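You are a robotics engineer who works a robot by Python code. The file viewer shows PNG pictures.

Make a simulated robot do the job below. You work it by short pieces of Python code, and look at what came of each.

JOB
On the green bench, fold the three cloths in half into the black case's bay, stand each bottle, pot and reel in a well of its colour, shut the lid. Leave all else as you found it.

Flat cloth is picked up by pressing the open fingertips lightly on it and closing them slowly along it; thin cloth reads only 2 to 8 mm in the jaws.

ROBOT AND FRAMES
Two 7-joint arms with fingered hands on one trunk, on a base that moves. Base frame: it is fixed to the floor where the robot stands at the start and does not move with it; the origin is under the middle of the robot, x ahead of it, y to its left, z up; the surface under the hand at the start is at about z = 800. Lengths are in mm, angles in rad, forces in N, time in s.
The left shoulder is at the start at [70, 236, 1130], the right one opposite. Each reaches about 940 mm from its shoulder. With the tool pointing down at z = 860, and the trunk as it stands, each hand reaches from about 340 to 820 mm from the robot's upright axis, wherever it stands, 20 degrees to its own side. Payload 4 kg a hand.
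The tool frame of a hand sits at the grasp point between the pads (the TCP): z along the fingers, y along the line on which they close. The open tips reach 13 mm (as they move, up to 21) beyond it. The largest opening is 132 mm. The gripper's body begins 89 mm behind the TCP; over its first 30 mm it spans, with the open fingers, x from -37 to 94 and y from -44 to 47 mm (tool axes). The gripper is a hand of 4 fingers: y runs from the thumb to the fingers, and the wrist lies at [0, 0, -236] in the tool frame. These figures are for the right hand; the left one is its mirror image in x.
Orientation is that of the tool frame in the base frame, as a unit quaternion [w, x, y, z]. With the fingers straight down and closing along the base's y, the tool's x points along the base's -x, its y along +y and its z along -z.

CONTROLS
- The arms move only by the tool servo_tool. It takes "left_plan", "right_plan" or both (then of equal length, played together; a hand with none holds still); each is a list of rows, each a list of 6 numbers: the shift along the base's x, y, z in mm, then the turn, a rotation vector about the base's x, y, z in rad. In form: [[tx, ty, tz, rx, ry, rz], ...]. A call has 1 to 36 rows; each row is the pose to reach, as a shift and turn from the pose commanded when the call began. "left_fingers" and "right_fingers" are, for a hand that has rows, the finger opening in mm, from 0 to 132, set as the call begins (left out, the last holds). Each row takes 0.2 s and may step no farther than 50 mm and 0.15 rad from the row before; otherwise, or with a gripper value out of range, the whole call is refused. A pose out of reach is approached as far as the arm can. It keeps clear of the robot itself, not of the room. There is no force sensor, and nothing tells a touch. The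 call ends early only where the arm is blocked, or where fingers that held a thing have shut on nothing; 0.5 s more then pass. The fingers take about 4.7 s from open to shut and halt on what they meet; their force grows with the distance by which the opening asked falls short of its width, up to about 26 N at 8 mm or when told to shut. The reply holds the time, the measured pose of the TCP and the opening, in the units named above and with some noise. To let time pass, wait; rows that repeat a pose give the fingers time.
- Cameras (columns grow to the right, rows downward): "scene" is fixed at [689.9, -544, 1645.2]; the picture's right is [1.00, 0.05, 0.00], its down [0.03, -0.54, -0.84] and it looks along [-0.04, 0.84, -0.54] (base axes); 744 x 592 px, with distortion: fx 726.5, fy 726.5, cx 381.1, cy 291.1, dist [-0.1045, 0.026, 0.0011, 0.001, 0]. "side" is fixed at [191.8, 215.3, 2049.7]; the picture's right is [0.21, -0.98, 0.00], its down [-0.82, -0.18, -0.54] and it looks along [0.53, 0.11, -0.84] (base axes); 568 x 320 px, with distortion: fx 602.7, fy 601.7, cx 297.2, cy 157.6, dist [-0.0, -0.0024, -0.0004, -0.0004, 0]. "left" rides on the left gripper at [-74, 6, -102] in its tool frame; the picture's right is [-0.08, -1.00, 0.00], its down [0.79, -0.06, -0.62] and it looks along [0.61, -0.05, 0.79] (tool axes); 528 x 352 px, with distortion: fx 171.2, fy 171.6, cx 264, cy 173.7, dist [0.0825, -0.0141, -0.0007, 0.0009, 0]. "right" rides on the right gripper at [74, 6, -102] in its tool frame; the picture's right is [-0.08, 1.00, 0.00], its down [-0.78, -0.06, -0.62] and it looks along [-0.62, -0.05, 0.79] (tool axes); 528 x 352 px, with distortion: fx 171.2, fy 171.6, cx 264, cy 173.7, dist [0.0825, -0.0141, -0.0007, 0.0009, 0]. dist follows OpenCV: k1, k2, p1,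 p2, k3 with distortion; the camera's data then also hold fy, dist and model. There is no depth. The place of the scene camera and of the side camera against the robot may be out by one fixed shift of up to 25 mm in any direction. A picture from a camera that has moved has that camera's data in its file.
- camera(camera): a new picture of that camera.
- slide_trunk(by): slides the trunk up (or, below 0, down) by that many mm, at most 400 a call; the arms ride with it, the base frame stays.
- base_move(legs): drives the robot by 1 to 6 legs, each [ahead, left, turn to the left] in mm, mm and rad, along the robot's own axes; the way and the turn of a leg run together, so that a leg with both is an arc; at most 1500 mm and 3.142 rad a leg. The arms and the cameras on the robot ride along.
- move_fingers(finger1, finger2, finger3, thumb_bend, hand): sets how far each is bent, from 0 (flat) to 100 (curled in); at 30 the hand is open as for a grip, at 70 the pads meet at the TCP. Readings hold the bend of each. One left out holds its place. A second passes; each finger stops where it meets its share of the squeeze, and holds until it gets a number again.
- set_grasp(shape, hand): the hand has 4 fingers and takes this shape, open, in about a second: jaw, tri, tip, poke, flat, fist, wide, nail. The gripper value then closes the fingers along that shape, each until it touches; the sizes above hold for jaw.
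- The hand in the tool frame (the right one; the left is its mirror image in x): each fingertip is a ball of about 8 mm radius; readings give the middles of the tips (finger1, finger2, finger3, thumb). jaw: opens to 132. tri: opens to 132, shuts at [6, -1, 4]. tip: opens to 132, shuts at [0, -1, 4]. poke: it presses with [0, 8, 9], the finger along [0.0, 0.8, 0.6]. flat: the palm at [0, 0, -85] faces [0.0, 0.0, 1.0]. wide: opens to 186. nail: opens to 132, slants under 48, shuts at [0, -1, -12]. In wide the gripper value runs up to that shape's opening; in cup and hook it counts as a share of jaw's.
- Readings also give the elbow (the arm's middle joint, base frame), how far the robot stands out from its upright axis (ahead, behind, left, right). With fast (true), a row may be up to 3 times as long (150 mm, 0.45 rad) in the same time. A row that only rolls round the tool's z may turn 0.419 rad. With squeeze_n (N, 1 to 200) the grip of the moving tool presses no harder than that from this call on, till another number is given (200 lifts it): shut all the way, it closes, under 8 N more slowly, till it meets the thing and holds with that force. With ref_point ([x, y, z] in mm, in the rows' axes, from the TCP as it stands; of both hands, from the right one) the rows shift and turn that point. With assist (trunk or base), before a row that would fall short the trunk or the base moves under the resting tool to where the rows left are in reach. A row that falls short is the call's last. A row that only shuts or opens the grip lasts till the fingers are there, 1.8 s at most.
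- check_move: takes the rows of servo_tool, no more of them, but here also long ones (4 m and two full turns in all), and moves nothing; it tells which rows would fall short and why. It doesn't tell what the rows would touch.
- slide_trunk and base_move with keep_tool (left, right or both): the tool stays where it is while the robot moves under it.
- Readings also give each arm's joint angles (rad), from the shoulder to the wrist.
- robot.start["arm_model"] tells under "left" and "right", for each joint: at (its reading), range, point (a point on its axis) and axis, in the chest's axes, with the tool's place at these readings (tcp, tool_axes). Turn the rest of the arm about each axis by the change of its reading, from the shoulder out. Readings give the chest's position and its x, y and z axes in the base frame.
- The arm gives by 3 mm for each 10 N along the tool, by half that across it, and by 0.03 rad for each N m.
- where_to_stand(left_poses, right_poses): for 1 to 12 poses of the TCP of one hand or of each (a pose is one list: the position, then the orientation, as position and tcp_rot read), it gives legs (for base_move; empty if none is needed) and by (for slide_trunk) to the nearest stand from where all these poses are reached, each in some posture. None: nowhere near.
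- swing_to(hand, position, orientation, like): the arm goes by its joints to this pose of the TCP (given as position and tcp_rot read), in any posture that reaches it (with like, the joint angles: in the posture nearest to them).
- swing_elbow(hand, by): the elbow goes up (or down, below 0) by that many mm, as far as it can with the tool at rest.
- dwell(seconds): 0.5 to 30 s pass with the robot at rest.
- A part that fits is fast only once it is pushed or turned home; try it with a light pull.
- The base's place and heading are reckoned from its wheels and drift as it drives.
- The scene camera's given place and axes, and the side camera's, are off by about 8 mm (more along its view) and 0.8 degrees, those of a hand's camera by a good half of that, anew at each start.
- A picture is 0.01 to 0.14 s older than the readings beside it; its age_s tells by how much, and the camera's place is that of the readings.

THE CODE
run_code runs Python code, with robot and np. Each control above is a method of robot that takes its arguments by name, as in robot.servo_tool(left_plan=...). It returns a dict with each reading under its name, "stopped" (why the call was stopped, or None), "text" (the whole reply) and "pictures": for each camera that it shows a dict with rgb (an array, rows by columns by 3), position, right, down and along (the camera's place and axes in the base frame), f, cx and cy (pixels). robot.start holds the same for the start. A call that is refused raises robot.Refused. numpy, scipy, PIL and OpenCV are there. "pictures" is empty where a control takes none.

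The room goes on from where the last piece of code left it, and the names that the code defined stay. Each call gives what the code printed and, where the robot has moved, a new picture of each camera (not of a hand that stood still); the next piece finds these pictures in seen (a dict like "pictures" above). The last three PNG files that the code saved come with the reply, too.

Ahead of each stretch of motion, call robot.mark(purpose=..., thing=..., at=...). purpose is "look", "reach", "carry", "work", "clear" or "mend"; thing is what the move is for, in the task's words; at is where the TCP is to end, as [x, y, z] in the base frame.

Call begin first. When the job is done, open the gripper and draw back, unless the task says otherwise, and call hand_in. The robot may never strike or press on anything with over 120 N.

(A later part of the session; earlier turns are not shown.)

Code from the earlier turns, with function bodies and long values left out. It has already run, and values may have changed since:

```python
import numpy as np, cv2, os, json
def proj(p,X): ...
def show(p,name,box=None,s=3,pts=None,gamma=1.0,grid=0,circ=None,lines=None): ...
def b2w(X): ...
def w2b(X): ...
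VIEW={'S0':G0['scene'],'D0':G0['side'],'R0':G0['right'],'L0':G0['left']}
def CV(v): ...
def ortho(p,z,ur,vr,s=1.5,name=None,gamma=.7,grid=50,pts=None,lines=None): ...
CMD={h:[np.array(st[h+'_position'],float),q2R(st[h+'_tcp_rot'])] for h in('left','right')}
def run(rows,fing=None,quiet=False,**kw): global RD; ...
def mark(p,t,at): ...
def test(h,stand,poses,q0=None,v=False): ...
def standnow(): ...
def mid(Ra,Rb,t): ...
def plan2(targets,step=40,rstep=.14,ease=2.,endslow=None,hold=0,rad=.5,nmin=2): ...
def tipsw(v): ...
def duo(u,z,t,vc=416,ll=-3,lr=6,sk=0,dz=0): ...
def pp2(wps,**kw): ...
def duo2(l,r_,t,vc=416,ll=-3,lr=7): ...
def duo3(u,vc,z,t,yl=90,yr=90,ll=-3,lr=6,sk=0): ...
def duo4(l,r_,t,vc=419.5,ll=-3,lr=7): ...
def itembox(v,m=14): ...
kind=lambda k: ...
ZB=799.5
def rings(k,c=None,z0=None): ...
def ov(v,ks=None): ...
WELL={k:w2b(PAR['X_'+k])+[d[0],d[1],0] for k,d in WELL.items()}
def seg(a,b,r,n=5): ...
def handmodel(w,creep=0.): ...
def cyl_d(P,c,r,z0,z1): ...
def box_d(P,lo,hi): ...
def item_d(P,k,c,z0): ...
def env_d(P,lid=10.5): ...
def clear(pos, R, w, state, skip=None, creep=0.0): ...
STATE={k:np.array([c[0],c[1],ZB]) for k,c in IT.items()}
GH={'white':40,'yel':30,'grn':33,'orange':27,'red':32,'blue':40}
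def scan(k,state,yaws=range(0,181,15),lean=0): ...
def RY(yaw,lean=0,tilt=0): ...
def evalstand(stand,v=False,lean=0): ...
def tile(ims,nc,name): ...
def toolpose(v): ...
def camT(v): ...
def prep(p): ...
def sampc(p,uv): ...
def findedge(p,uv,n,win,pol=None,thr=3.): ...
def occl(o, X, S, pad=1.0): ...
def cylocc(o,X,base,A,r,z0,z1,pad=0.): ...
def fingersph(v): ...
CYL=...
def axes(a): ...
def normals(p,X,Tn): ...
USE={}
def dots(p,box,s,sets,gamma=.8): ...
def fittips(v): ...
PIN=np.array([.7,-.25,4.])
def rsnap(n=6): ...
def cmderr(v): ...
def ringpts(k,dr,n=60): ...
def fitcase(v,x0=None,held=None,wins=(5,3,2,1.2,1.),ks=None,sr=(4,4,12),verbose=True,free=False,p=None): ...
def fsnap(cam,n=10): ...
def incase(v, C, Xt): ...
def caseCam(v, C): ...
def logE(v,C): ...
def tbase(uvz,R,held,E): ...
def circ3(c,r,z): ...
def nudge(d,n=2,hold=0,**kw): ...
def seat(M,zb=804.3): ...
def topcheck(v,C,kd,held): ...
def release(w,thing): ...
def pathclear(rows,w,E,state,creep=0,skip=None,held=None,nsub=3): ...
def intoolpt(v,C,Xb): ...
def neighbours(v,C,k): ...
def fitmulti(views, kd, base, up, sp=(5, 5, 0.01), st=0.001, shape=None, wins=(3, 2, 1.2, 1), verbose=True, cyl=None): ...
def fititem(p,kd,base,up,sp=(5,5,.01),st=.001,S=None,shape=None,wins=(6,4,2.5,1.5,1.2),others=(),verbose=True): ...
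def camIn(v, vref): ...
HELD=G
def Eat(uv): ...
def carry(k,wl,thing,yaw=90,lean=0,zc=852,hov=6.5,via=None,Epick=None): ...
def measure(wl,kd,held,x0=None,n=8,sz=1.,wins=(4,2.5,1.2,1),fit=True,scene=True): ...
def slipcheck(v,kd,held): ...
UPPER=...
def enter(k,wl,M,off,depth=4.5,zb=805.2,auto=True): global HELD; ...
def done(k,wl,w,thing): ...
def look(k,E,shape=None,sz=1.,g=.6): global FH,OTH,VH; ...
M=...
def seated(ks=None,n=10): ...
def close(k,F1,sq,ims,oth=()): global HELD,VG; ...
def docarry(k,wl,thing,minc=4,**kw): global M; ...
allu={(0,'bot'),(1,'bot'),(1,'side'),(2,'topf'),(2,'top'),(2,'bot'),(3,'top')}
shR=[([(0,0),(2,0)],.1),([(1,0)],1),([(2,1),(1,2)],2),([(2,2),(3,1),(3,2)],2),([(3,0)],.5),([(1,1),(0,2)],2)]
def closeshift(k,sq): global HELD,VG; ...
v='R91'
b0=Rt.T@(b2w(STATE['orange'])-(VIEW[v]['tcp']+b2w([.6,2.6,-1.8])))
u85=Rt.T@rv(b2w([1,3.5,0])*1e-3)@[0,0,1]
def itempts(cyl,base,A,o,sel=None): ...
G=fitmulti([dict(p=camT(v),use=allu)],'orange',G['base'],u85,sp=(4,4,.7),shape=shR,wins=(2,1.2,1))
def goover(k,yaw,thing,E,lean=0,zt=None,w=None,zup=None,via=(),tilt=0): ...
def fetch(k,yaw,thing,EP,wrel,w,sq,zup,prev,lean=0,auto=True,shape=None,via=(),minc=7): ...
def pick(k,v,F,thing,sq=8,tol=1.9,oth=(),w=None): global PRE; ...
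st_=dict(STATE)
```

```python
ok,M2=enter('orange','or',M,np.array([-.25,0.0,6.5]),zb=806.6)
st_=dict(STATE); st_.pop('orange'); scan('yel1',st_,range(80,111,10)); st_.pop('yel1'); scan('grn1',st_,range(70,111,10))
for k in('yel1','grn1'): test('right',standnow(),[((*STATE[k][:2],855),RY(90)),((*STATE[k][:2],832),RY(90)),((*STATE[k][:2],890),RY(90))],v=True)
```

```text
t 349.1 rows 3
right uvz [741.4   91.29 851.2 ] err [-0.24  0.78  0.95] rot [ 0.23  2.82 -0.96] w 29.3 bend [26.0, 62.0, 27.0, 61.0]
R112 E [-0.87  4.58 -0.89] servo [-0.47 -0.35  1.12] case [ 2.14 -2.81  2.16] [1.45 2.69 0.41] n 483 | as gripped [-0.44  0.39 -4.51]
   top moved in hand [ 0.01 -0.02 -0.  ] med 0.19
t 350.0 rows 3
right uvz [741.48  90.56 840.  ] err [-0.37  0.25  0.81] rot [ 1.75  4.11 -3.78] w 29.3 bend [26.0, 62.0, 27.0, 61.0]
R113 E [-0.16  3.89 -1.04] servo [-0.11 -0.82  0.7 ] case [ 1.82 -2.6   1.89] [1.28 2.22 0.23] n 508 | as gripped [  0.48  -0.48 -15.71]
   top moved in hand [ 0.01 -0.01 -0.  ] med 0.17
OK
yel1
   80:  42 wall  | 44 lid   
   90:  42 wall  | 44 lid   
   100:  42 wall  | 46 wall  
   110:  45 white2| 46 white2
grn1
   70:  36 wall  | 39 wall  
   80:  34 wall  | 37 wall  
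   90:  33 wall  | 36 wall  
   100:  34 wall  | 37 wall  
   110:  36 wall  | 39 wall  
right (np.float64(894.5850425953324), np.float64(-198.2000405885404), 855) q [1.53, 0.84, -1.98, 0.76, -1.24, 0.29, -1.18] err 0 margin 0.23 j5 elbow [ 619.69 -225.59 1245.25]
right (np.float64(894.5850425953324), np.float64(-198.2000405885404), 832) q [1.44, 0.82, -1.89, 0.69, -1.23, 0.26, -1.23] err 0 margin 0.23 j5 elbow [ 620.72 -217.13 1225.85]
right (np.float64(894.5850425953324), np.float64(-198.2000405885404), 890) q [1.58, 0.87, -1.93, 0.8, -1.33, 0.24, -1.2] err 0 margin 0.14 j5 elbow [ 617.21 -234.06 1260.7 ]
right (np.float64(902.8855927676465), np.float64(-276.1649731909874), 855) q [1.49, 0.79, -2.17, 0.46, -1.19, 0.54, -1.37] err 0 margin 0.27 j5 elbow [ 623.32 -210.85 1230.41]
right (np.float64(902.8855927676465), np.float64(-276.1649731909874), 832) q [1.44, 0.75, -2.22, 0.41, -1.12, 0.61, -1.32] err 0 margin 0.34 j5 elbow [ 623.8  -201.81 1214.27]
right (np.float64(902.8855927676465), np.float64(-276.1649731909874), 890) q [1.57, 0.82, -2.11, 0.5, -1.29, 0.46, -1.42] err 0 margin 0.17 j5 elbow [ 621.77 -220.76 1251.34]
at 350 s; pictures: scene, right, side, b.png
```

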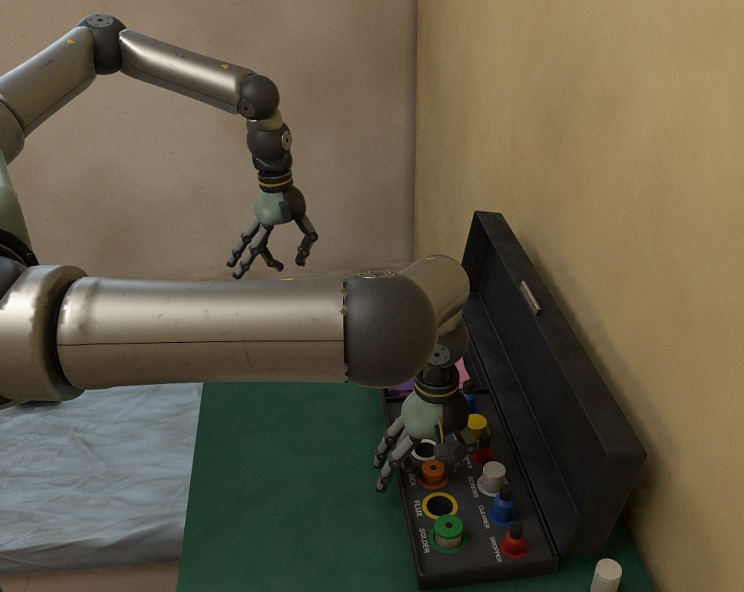

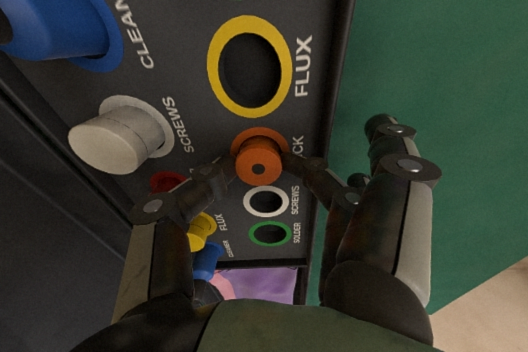

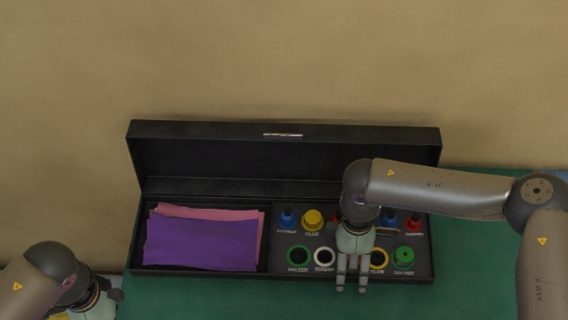

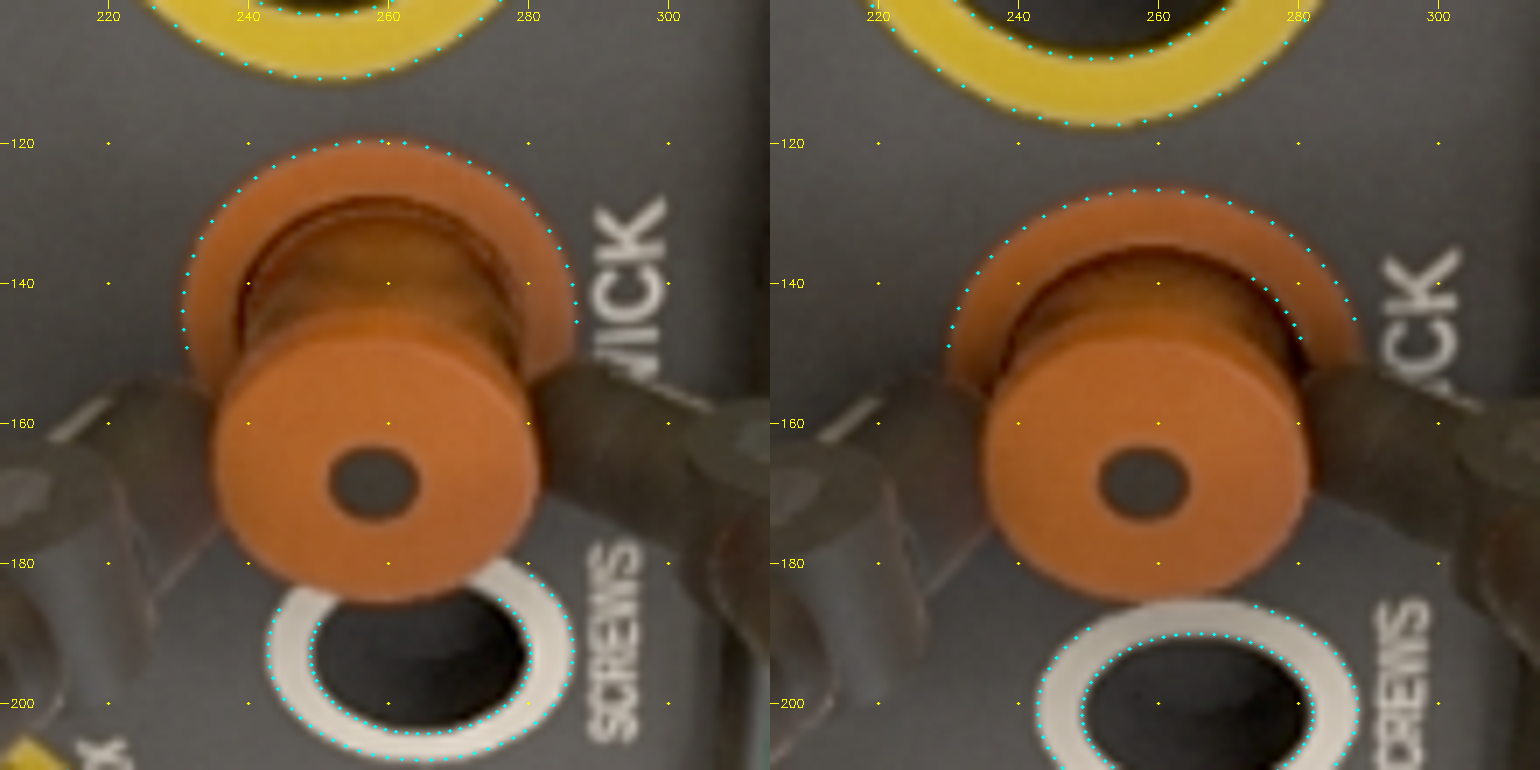

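```python
def fetch(k,yaw,thing,EP,wrel,w,sq,zup,prev,lean=0,auto=True,shape=None,via=(),minc=7):
    rows,at=goover(k,yaw,thing,EP,zup=zup,lean=lean,via=via); cl=pathclear(rows,wrel,EP,STATE)
    if min(d for k_,(d,i) in cl.items() if not(k_ in(prev,'rim','foam') and i==0))<minc: print('not moved'); return
    c=robot.check_move(right_plan=np.round(rows['right'],4).tolist())
    if 'every row is in reach' not in c['text']: print(c['text']); return
    mark('reach',thing,at); run(rows); F=look(k,EP,shape=shape)
    if auto and np.median(abs(F['e']))<.3 and np.hypot(*F['base'][:2])<6:
        import shutil; shutil.copy('a.png','c.png'); return pick(k,VH,F,thing,sq=sq,oth=OTH,w=w if abs(w-wrel)>2.9 else None)
done('orange','or',42,'orange reel')
H=fetch('yel1',88,'yellow pot',b2w([.6,2.,-1.6]),42,48,7,885,'orange',via=[(785,-150,893,.7)])
```

```text
t 351.5 rows 1
right uvz [741.24  90.3  839.8 ] err [-0.62 -0.01  0.61] rot [ 0.23  2.82 -3.78] w 41.3 bend [6.0, 57.0, 2.0, 57.0]
clear [('orange', (2.6, 0)), ('foam', (5.6, 0)), ('rim', (6.3, 0)), ('yel1', (9.7, 12)), ('red2', (24.3, 5)), ('blue2', (25.0, 4))]
t 355.2 rows 13
right uvz [ 893.12 -198.74  858.2 ] err [-0.64  0.75  0.8 ] rot [ 1.27 -1.55 -2.92] w 41.5 bend [2.0, 57.0, 2.0, 57.0]
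yel d [ 0.53  1.16 -0.  ] tilt [0.01 0.  ] shape [] sd [0.06 0.05 0.01] [] n 91 med|e| 0.13 inl 0.97
yel d [ 0.16 -0.03 -0.34] tilt [0.01 0.01] shape [] sd [0.13 0.05 0.25] [] n 90 med|e| 0.11 inl 0.98
R114 expected [ 0.96 -0.21 57.18] found [ 0.27  0.93 57.52] [[18.12, 0.0, 37.3]]
t 356.1 rows 3
right uvz [ 892.02 -197.45  834.2 ] err [-0.58  1.15  0.47] rot [ 2.81 -0.28 -2.92] w 46.8 bend [2.0, 56.0, 2.0, 56.0]
yel d [-0.32 -0.63 -1.45] tilt [0.02 0.  ] shape [] sd [0.11 0.05 0.18] [] n 90 med|e| 0.12 inl 0.97
offset at pinch [ 0.91 -0.67  1.46]
t 357.6 rows 1
right uvz [ 891.72 -198.01  834.3 ] err [-0.88  0.59  0.57] rot [ 2.81 -0.28 -2.92] w 31.4 bend [9.0, 61.0, 12.0, 60.0]
yel d [ 0.17 -0.    1.46] tilt [-0.33 -0.02] shape [] sd [0.12 0.08 0.18] [] n 90 med|e| 0.14 inl 0.97
held [ 1.55 -0.8  33.5 ] [-0.  0. -1.]
at 358 s; pictures: scene, right, side, c.png, a.png
```

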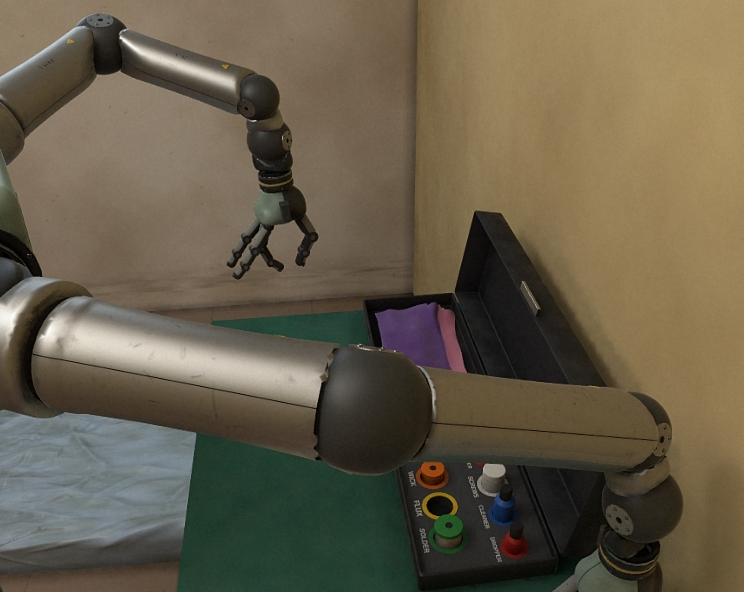

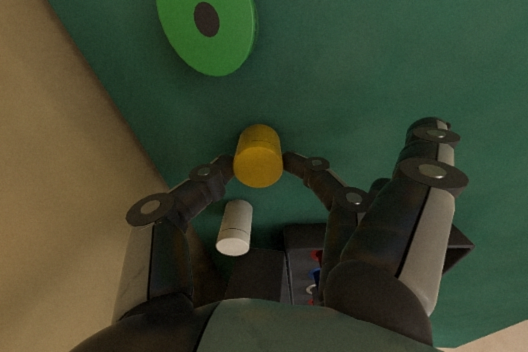

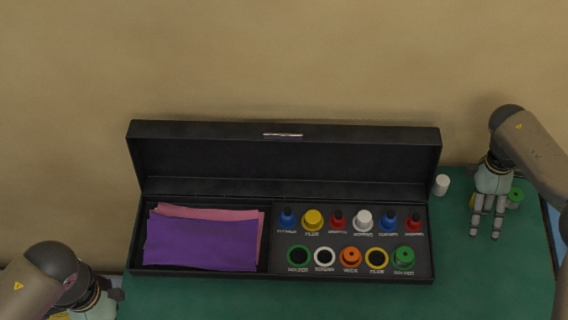

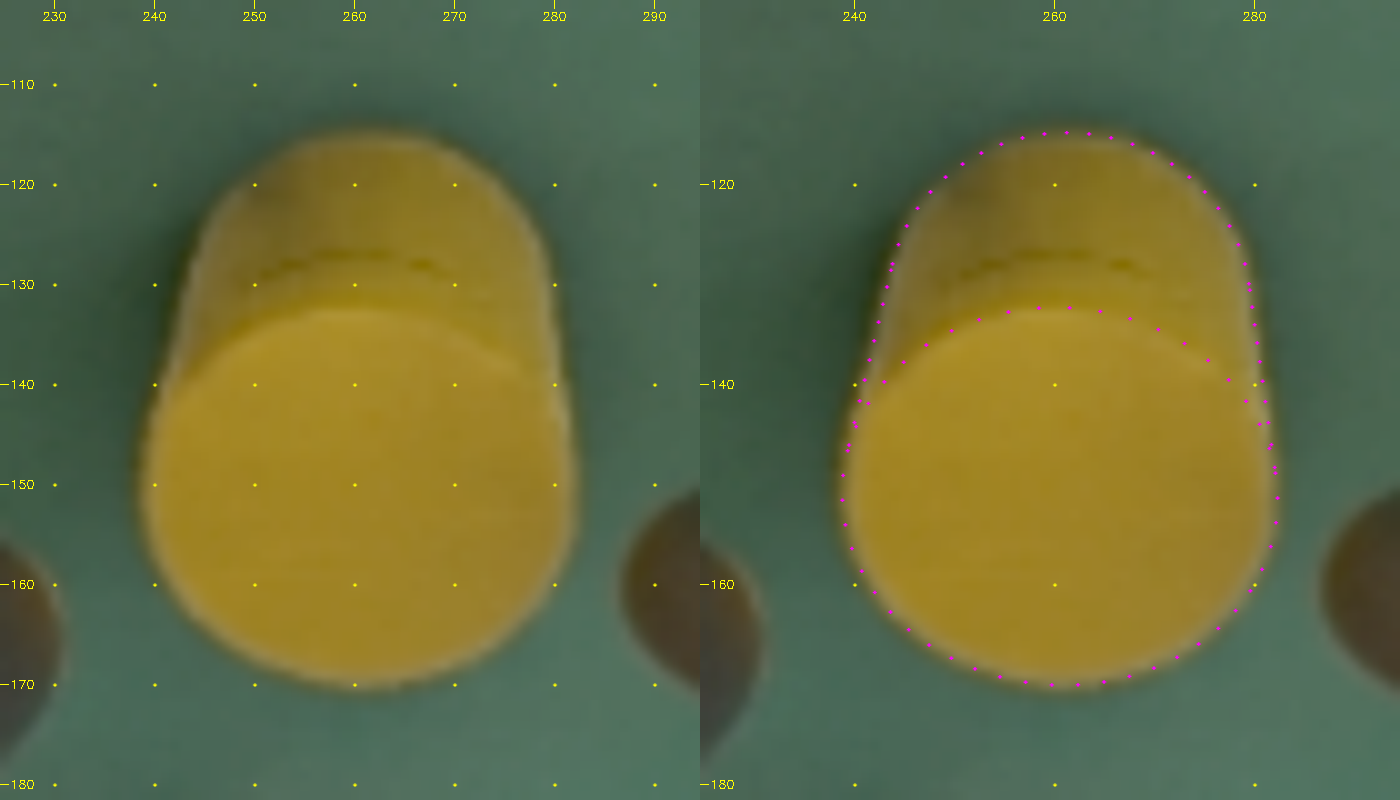

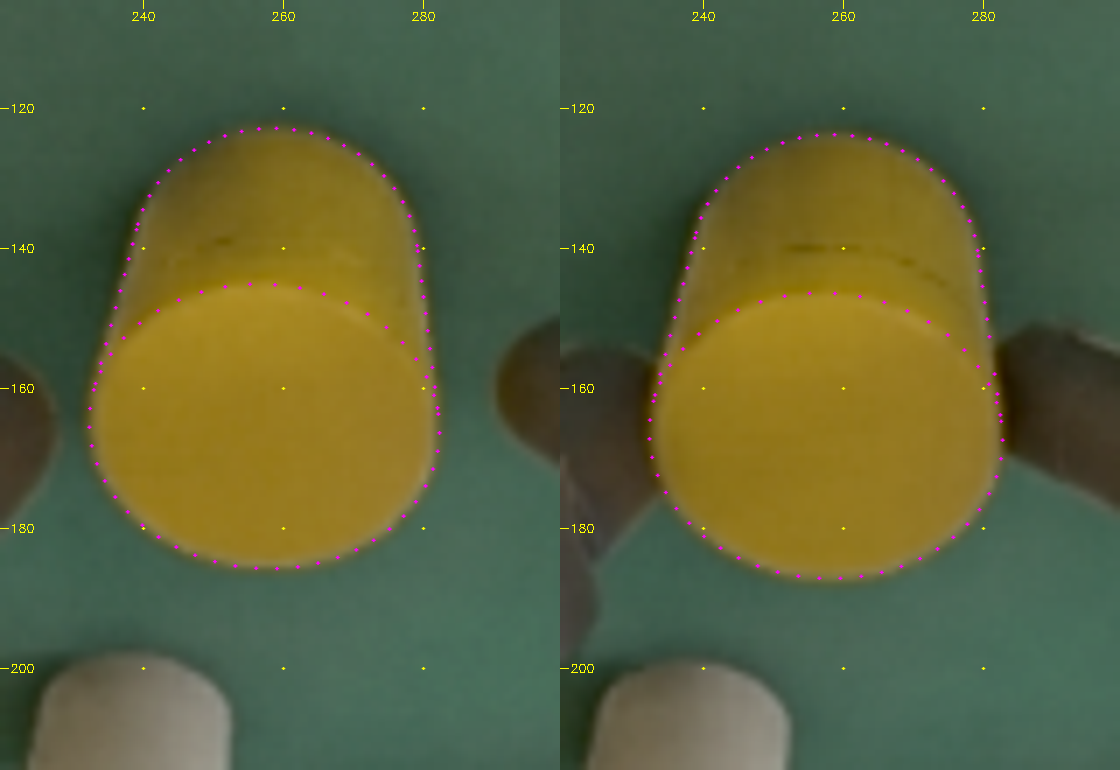

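```python
docarry('yel1','yelA','yellow pot',zc=866,via=[([775,-110,876],RY(90))])
```

```text
clear [('held-foam', (6.5, 12)), ('held-grn2', (15.9, 10)), ('held-orange', (20.9, 12)), ('rim', (22.3, 12)), ('bench', (23.0, 0)), ('held-rim', (26.3, 12))]
t 361.3 rows 13
right uvz [741.29  35.57 864.  ] err [-0.55  0.23  0.86] rot [4.57 3.88 1.85] w 31.4 bend [26.0, 61.0, 16.0, 60.0]
[1.656, 0.782, -1.983, 1.649, -1.21, 0.035, -0.297]
R117 E [-1.18  3.85 -1.19] servo [-0.48 -0.89  0.77] case [ 2.4  -2.59  2.12] [ 1.63  2.96 -0.32] n 460 | as gripped [-0.8   0.15  6.32]
yel d [-0.05 -0.21 -0.23] tilt [0.42 0.31] shape [] sd [0.13 0.1  0.19] [] n 89 med|e| 0.14 inl 0.92
   hand fit [-0.58  0.1   6.08] lean deg [0.33 0.16]
   scene - hand [ 0.34  0.12 -0.  ] n 41 med 0.09
at 361 s; pictures: scene, right, side, a.png
```

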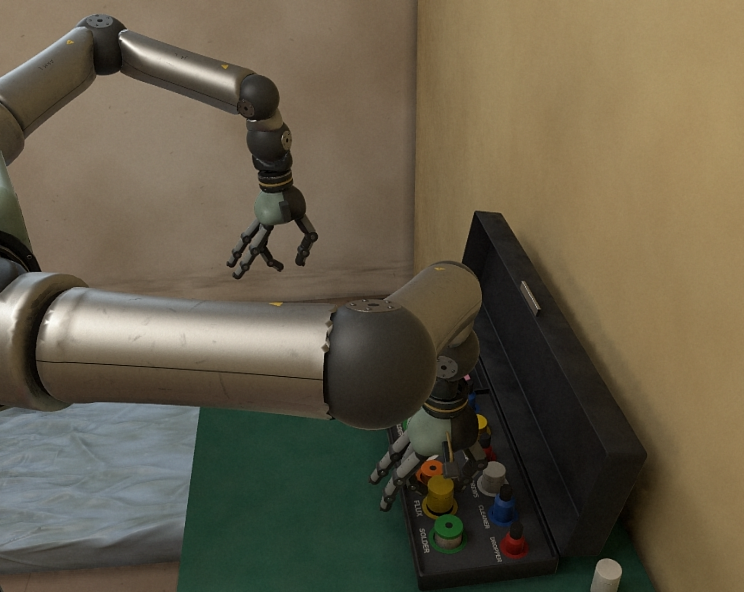

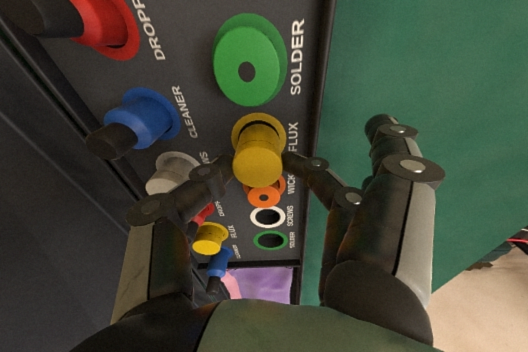

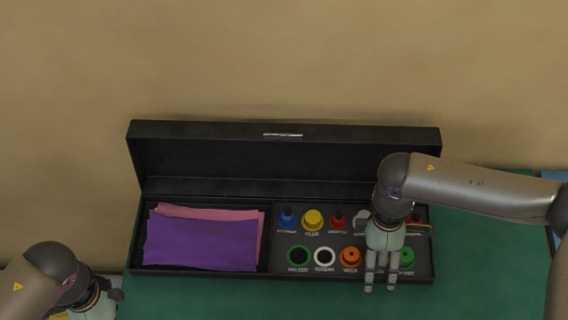

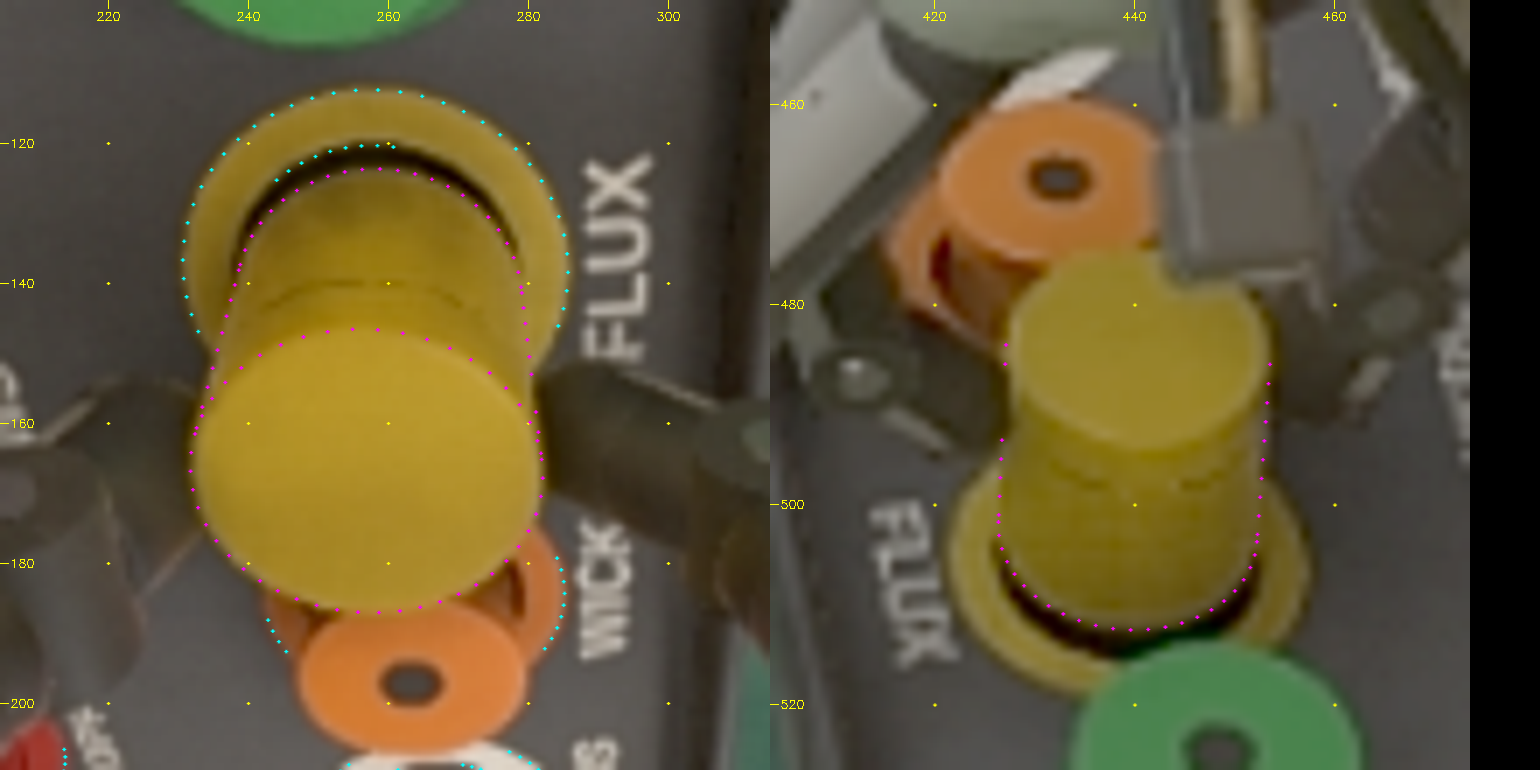

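```python
ok,M2=enter('yel1','yelA',M,np.array([-.5,0.1,6.1]),zb=806.3)
if ok:
    done('yel1','yelA',44,'yellow pot')
    H=fetch('grn1',85,'green reel',b2w([.6,1.8,-1.6]),44,50,8,886,'yel1',via=[(790,-170,892,.6)])
```

```text
t 362.3 rows 3
right uvz [742.33  35.1  852.5 ] err [-0.01 -0.14 -0.04] rot [4.57 3.88 1.85] w 31.4 bend [26.0, 61.0, 16.0, 60.0]
R118 E [-0.21  3.   -1.47] servo [-0.13 -1.34  0.17] case [ 1.83 -2.2   1.79] [ 1.97  1.82 -0.02] n 449 | as gripped [ 0.87 -0.89 -4.79]
   top moved in hand [-0.08  0.09  0.  ] med 0.18
t 363.3 rows 3
right uvz [741.65  35.92 842.1 ] err [-0.25  0.23  0.58] rot [ 2.59 -3.05  1.85] w 31.4 bend [26.0, 61.0, 16.0, 60.0]
R119 E [-0.03  3.32 -1.15] servo [-0.41 -0.94  0.6 ] case [ 1.39 -2.14  1.9 ] [1.23 2.24 0.35] n 441 | as gripped [  0.82  -0.16 -15.49]
   top moved in hand [-0.11  0.07  0.  ] med 0.14
OK
t 364.8 rows 1
right uvz [741.64  35.82 842.2 ] err [-0.27  0.13  0.68] rot [ 2.59 -3.05  1.85] w 43.2 bend [3.0, 57.0, 4.0, 57.0]
clear [('yel1', (3.3, 0)), ('rim', (6.6, 0)), ('foam', (8.0, 0)), ('grn1', (9.0, 12)), ('blue2', (25.3, 0)), ('red2', (26.5, 4))]
t 368.5 rows 13
right uvz [ 901.58 -278.26  862.3 ] err [-0.51 -1.01  0.29] rot [0.35 2.81 2.76] w 43.2 bend [1.0, 57.0, 4.0, 57.0]
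grn d [ 1.15  0.22 -0.  ] tilt [ 0.02 -0.02] shape [] sd [0.06 0.06 0.01] [] n 135 med|e| 0.20 inl 0.85
grn d [ 0.46 -0.06 -0.98] tilt [0.03 0.01] shape [] sd [0.15 0.06 0.31] [] n 134 med|e| 0.14 inl 0.92
R120 expected [ 0.9  -0.43 61.25] found [-0.71 -0.27 62.23] [[19.05, 0.0, 3.59], [18.14, 3.59, 36.03], [19.05, 36.03, 41.91], [4.98, 41.91, 41.91]]
t 369.8 rows 4
right uvz [ 901.4 -276.3  834.3] err [-0.7   0.47  0.1 ] rot [0.35 2.81 2.76] w 48.5 bend [1.0, 55.0, 4.0, 55.0]
grn d [ 0.63 -0.4  -0.06] tilt [0.02 0.01] shape [] sd [0.13 0.05 0.21] [] n 131 med|e| 0.13 inl 0.88
offset at pinch [-0.51 -0.48 -0.31]
t 371.3 rows 1
right uvz [ 901.38 -276.4   834.3 ] err [-0.71  0.37  0.1 ] rot [0.35 2.81 2.76] w 33.1 bend [12.0, 60.0, 10.0, 60.0]
grn d [-0.87 -0.09 -0.08] tilt [0.22 0.08] shape [] sd [0.13 0.09 0.22] [] n 131 med|e| 0.16 inl 0.92
held [ 1.14 -0.82 34.26] [-0. -0. -1.]
at 371 s; pictures: scene, right, side, b.png, c.png, a.png
```

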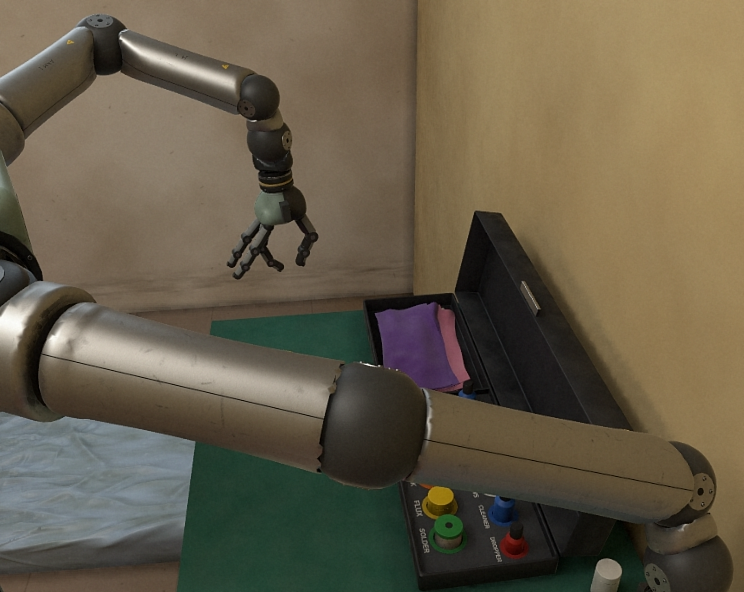

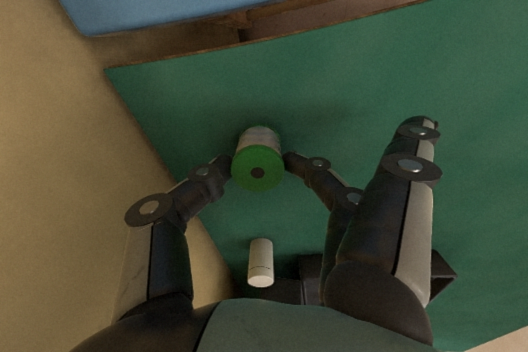

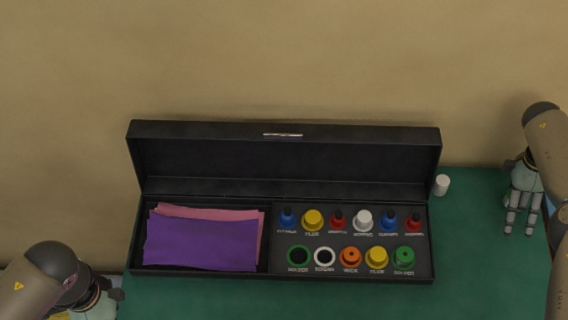

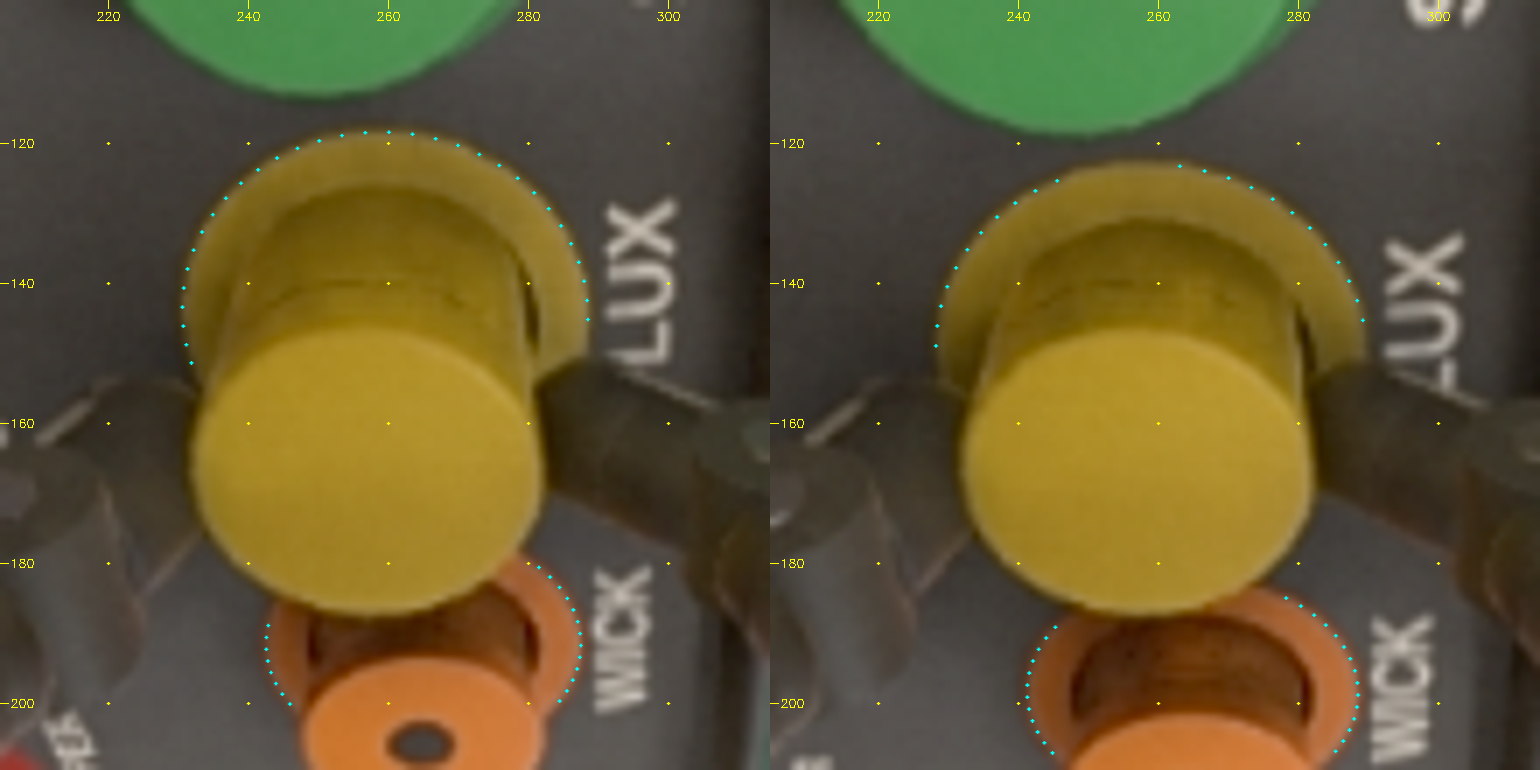

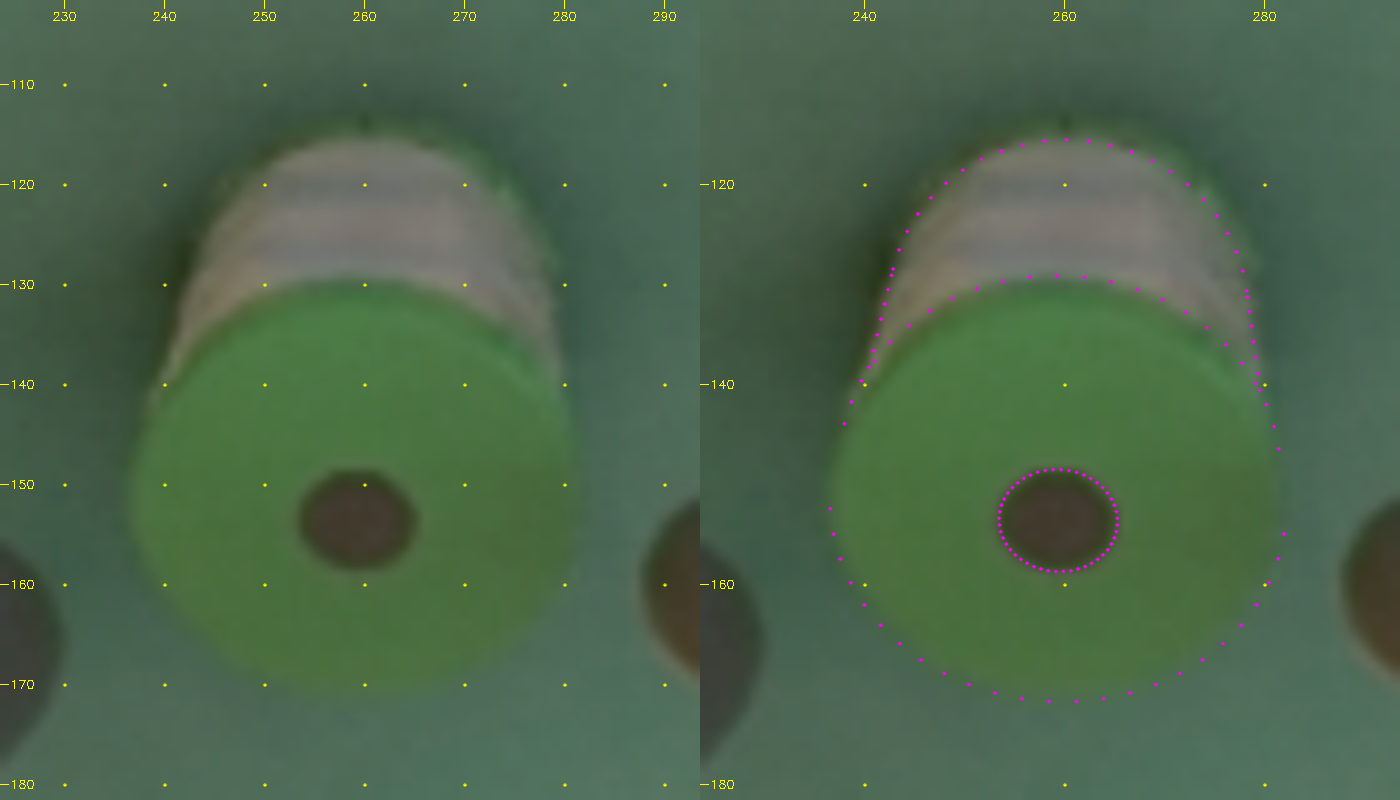

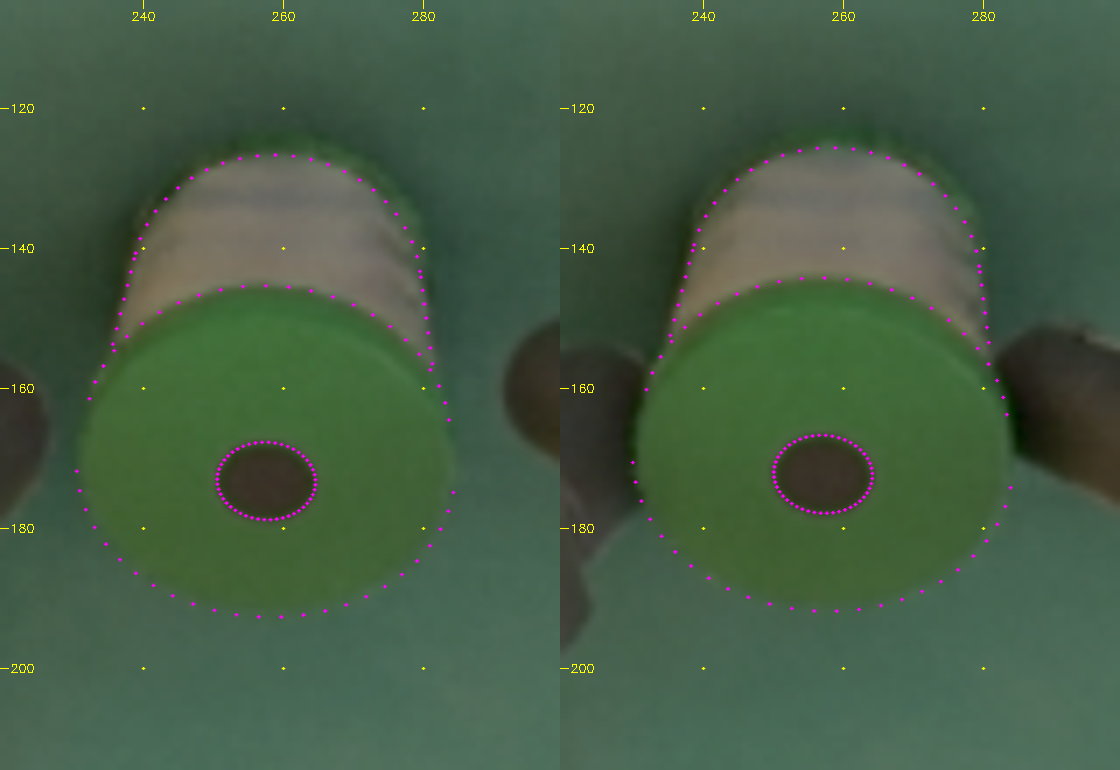

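```python
VW=[VH,VG]; print(VW)
docarry('grn1','grA','green reel',zc=862,via=[([775,-110,876],RY(88))])
def camE(v,E):
    p=CV(v); q=dict(p); q['position']=p['position']+(VIEW[v]['tcp']+b2w(E)-toolpose(v)[1]); return q
p=camE('R114',[.6,3.1,-1.6])
ortho(p,799.5,(840,1040),(-260,-60),4,'b.png',gamma=.6,grid=20)
p=camE('R108',[.6,3.4,-1.6]); show(p,'c.png',(60,100,260,300),5,gamma=.55,grid=20,lines=[proj(p,b2w(q)) for q in ([[878,-80,833],[911.5,-80,1014]],[[878,-80,833],[928,-80,824]],[[928,-80,824],[961.6,-80,1005]],[[1000,-200,799.5],[1000,-150,799.5],[1000,-100,799.5]])]+[proj(p,c_) for c_ in(circ3(STATE['white2'],16,799.5),circ3(STATE['white2'],16,847.5))])
```

```text
['R120', 'R122']
clear [('held-foam', (6.5, 18)), ('rim', (21.8, 18)), ('bench', (24.3, 0)), ('held-rim', (24.5, 18)), ('held-grn2', (24.5, 11)), ('held-red2', (26.7, 9))]
t 376.2 rows 19
right uvz [739.27 203.3  862.8 ] err [-0.63  0.2  -0.29] rot [ 1.29 -1.52 -0.96] w 33.1 bend [16.0, 60.0, 25.0, 60.0]
[1.62, 0.321, -1.97, 1.292, -1.206, 0.145, -0.168]
R123 E [-1.68  4.74 -1.4 ] servo [-0.73 -0.94  0.02] case [ 2.73 -3.5   1.57] [2.04 0.89 2.12] n 262 | as gripped [-0.89  0.72  5.23]
grn d [ 0.11 -0.   -0.34] tilt [-0.21  0.01] shape [] sd [0.13 0.11 0.17] [] n 132 med|e| 0.14 inl 0.97
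   hand fit [-0.88  0.83  4.88] lean deg [-0.07  0.09]
   scene - hand [-0.37 -0.18 -0.  ] n 34 med 0.13
at 376 s; pictures: scene, right, side, a.png, b.png, c.png
```

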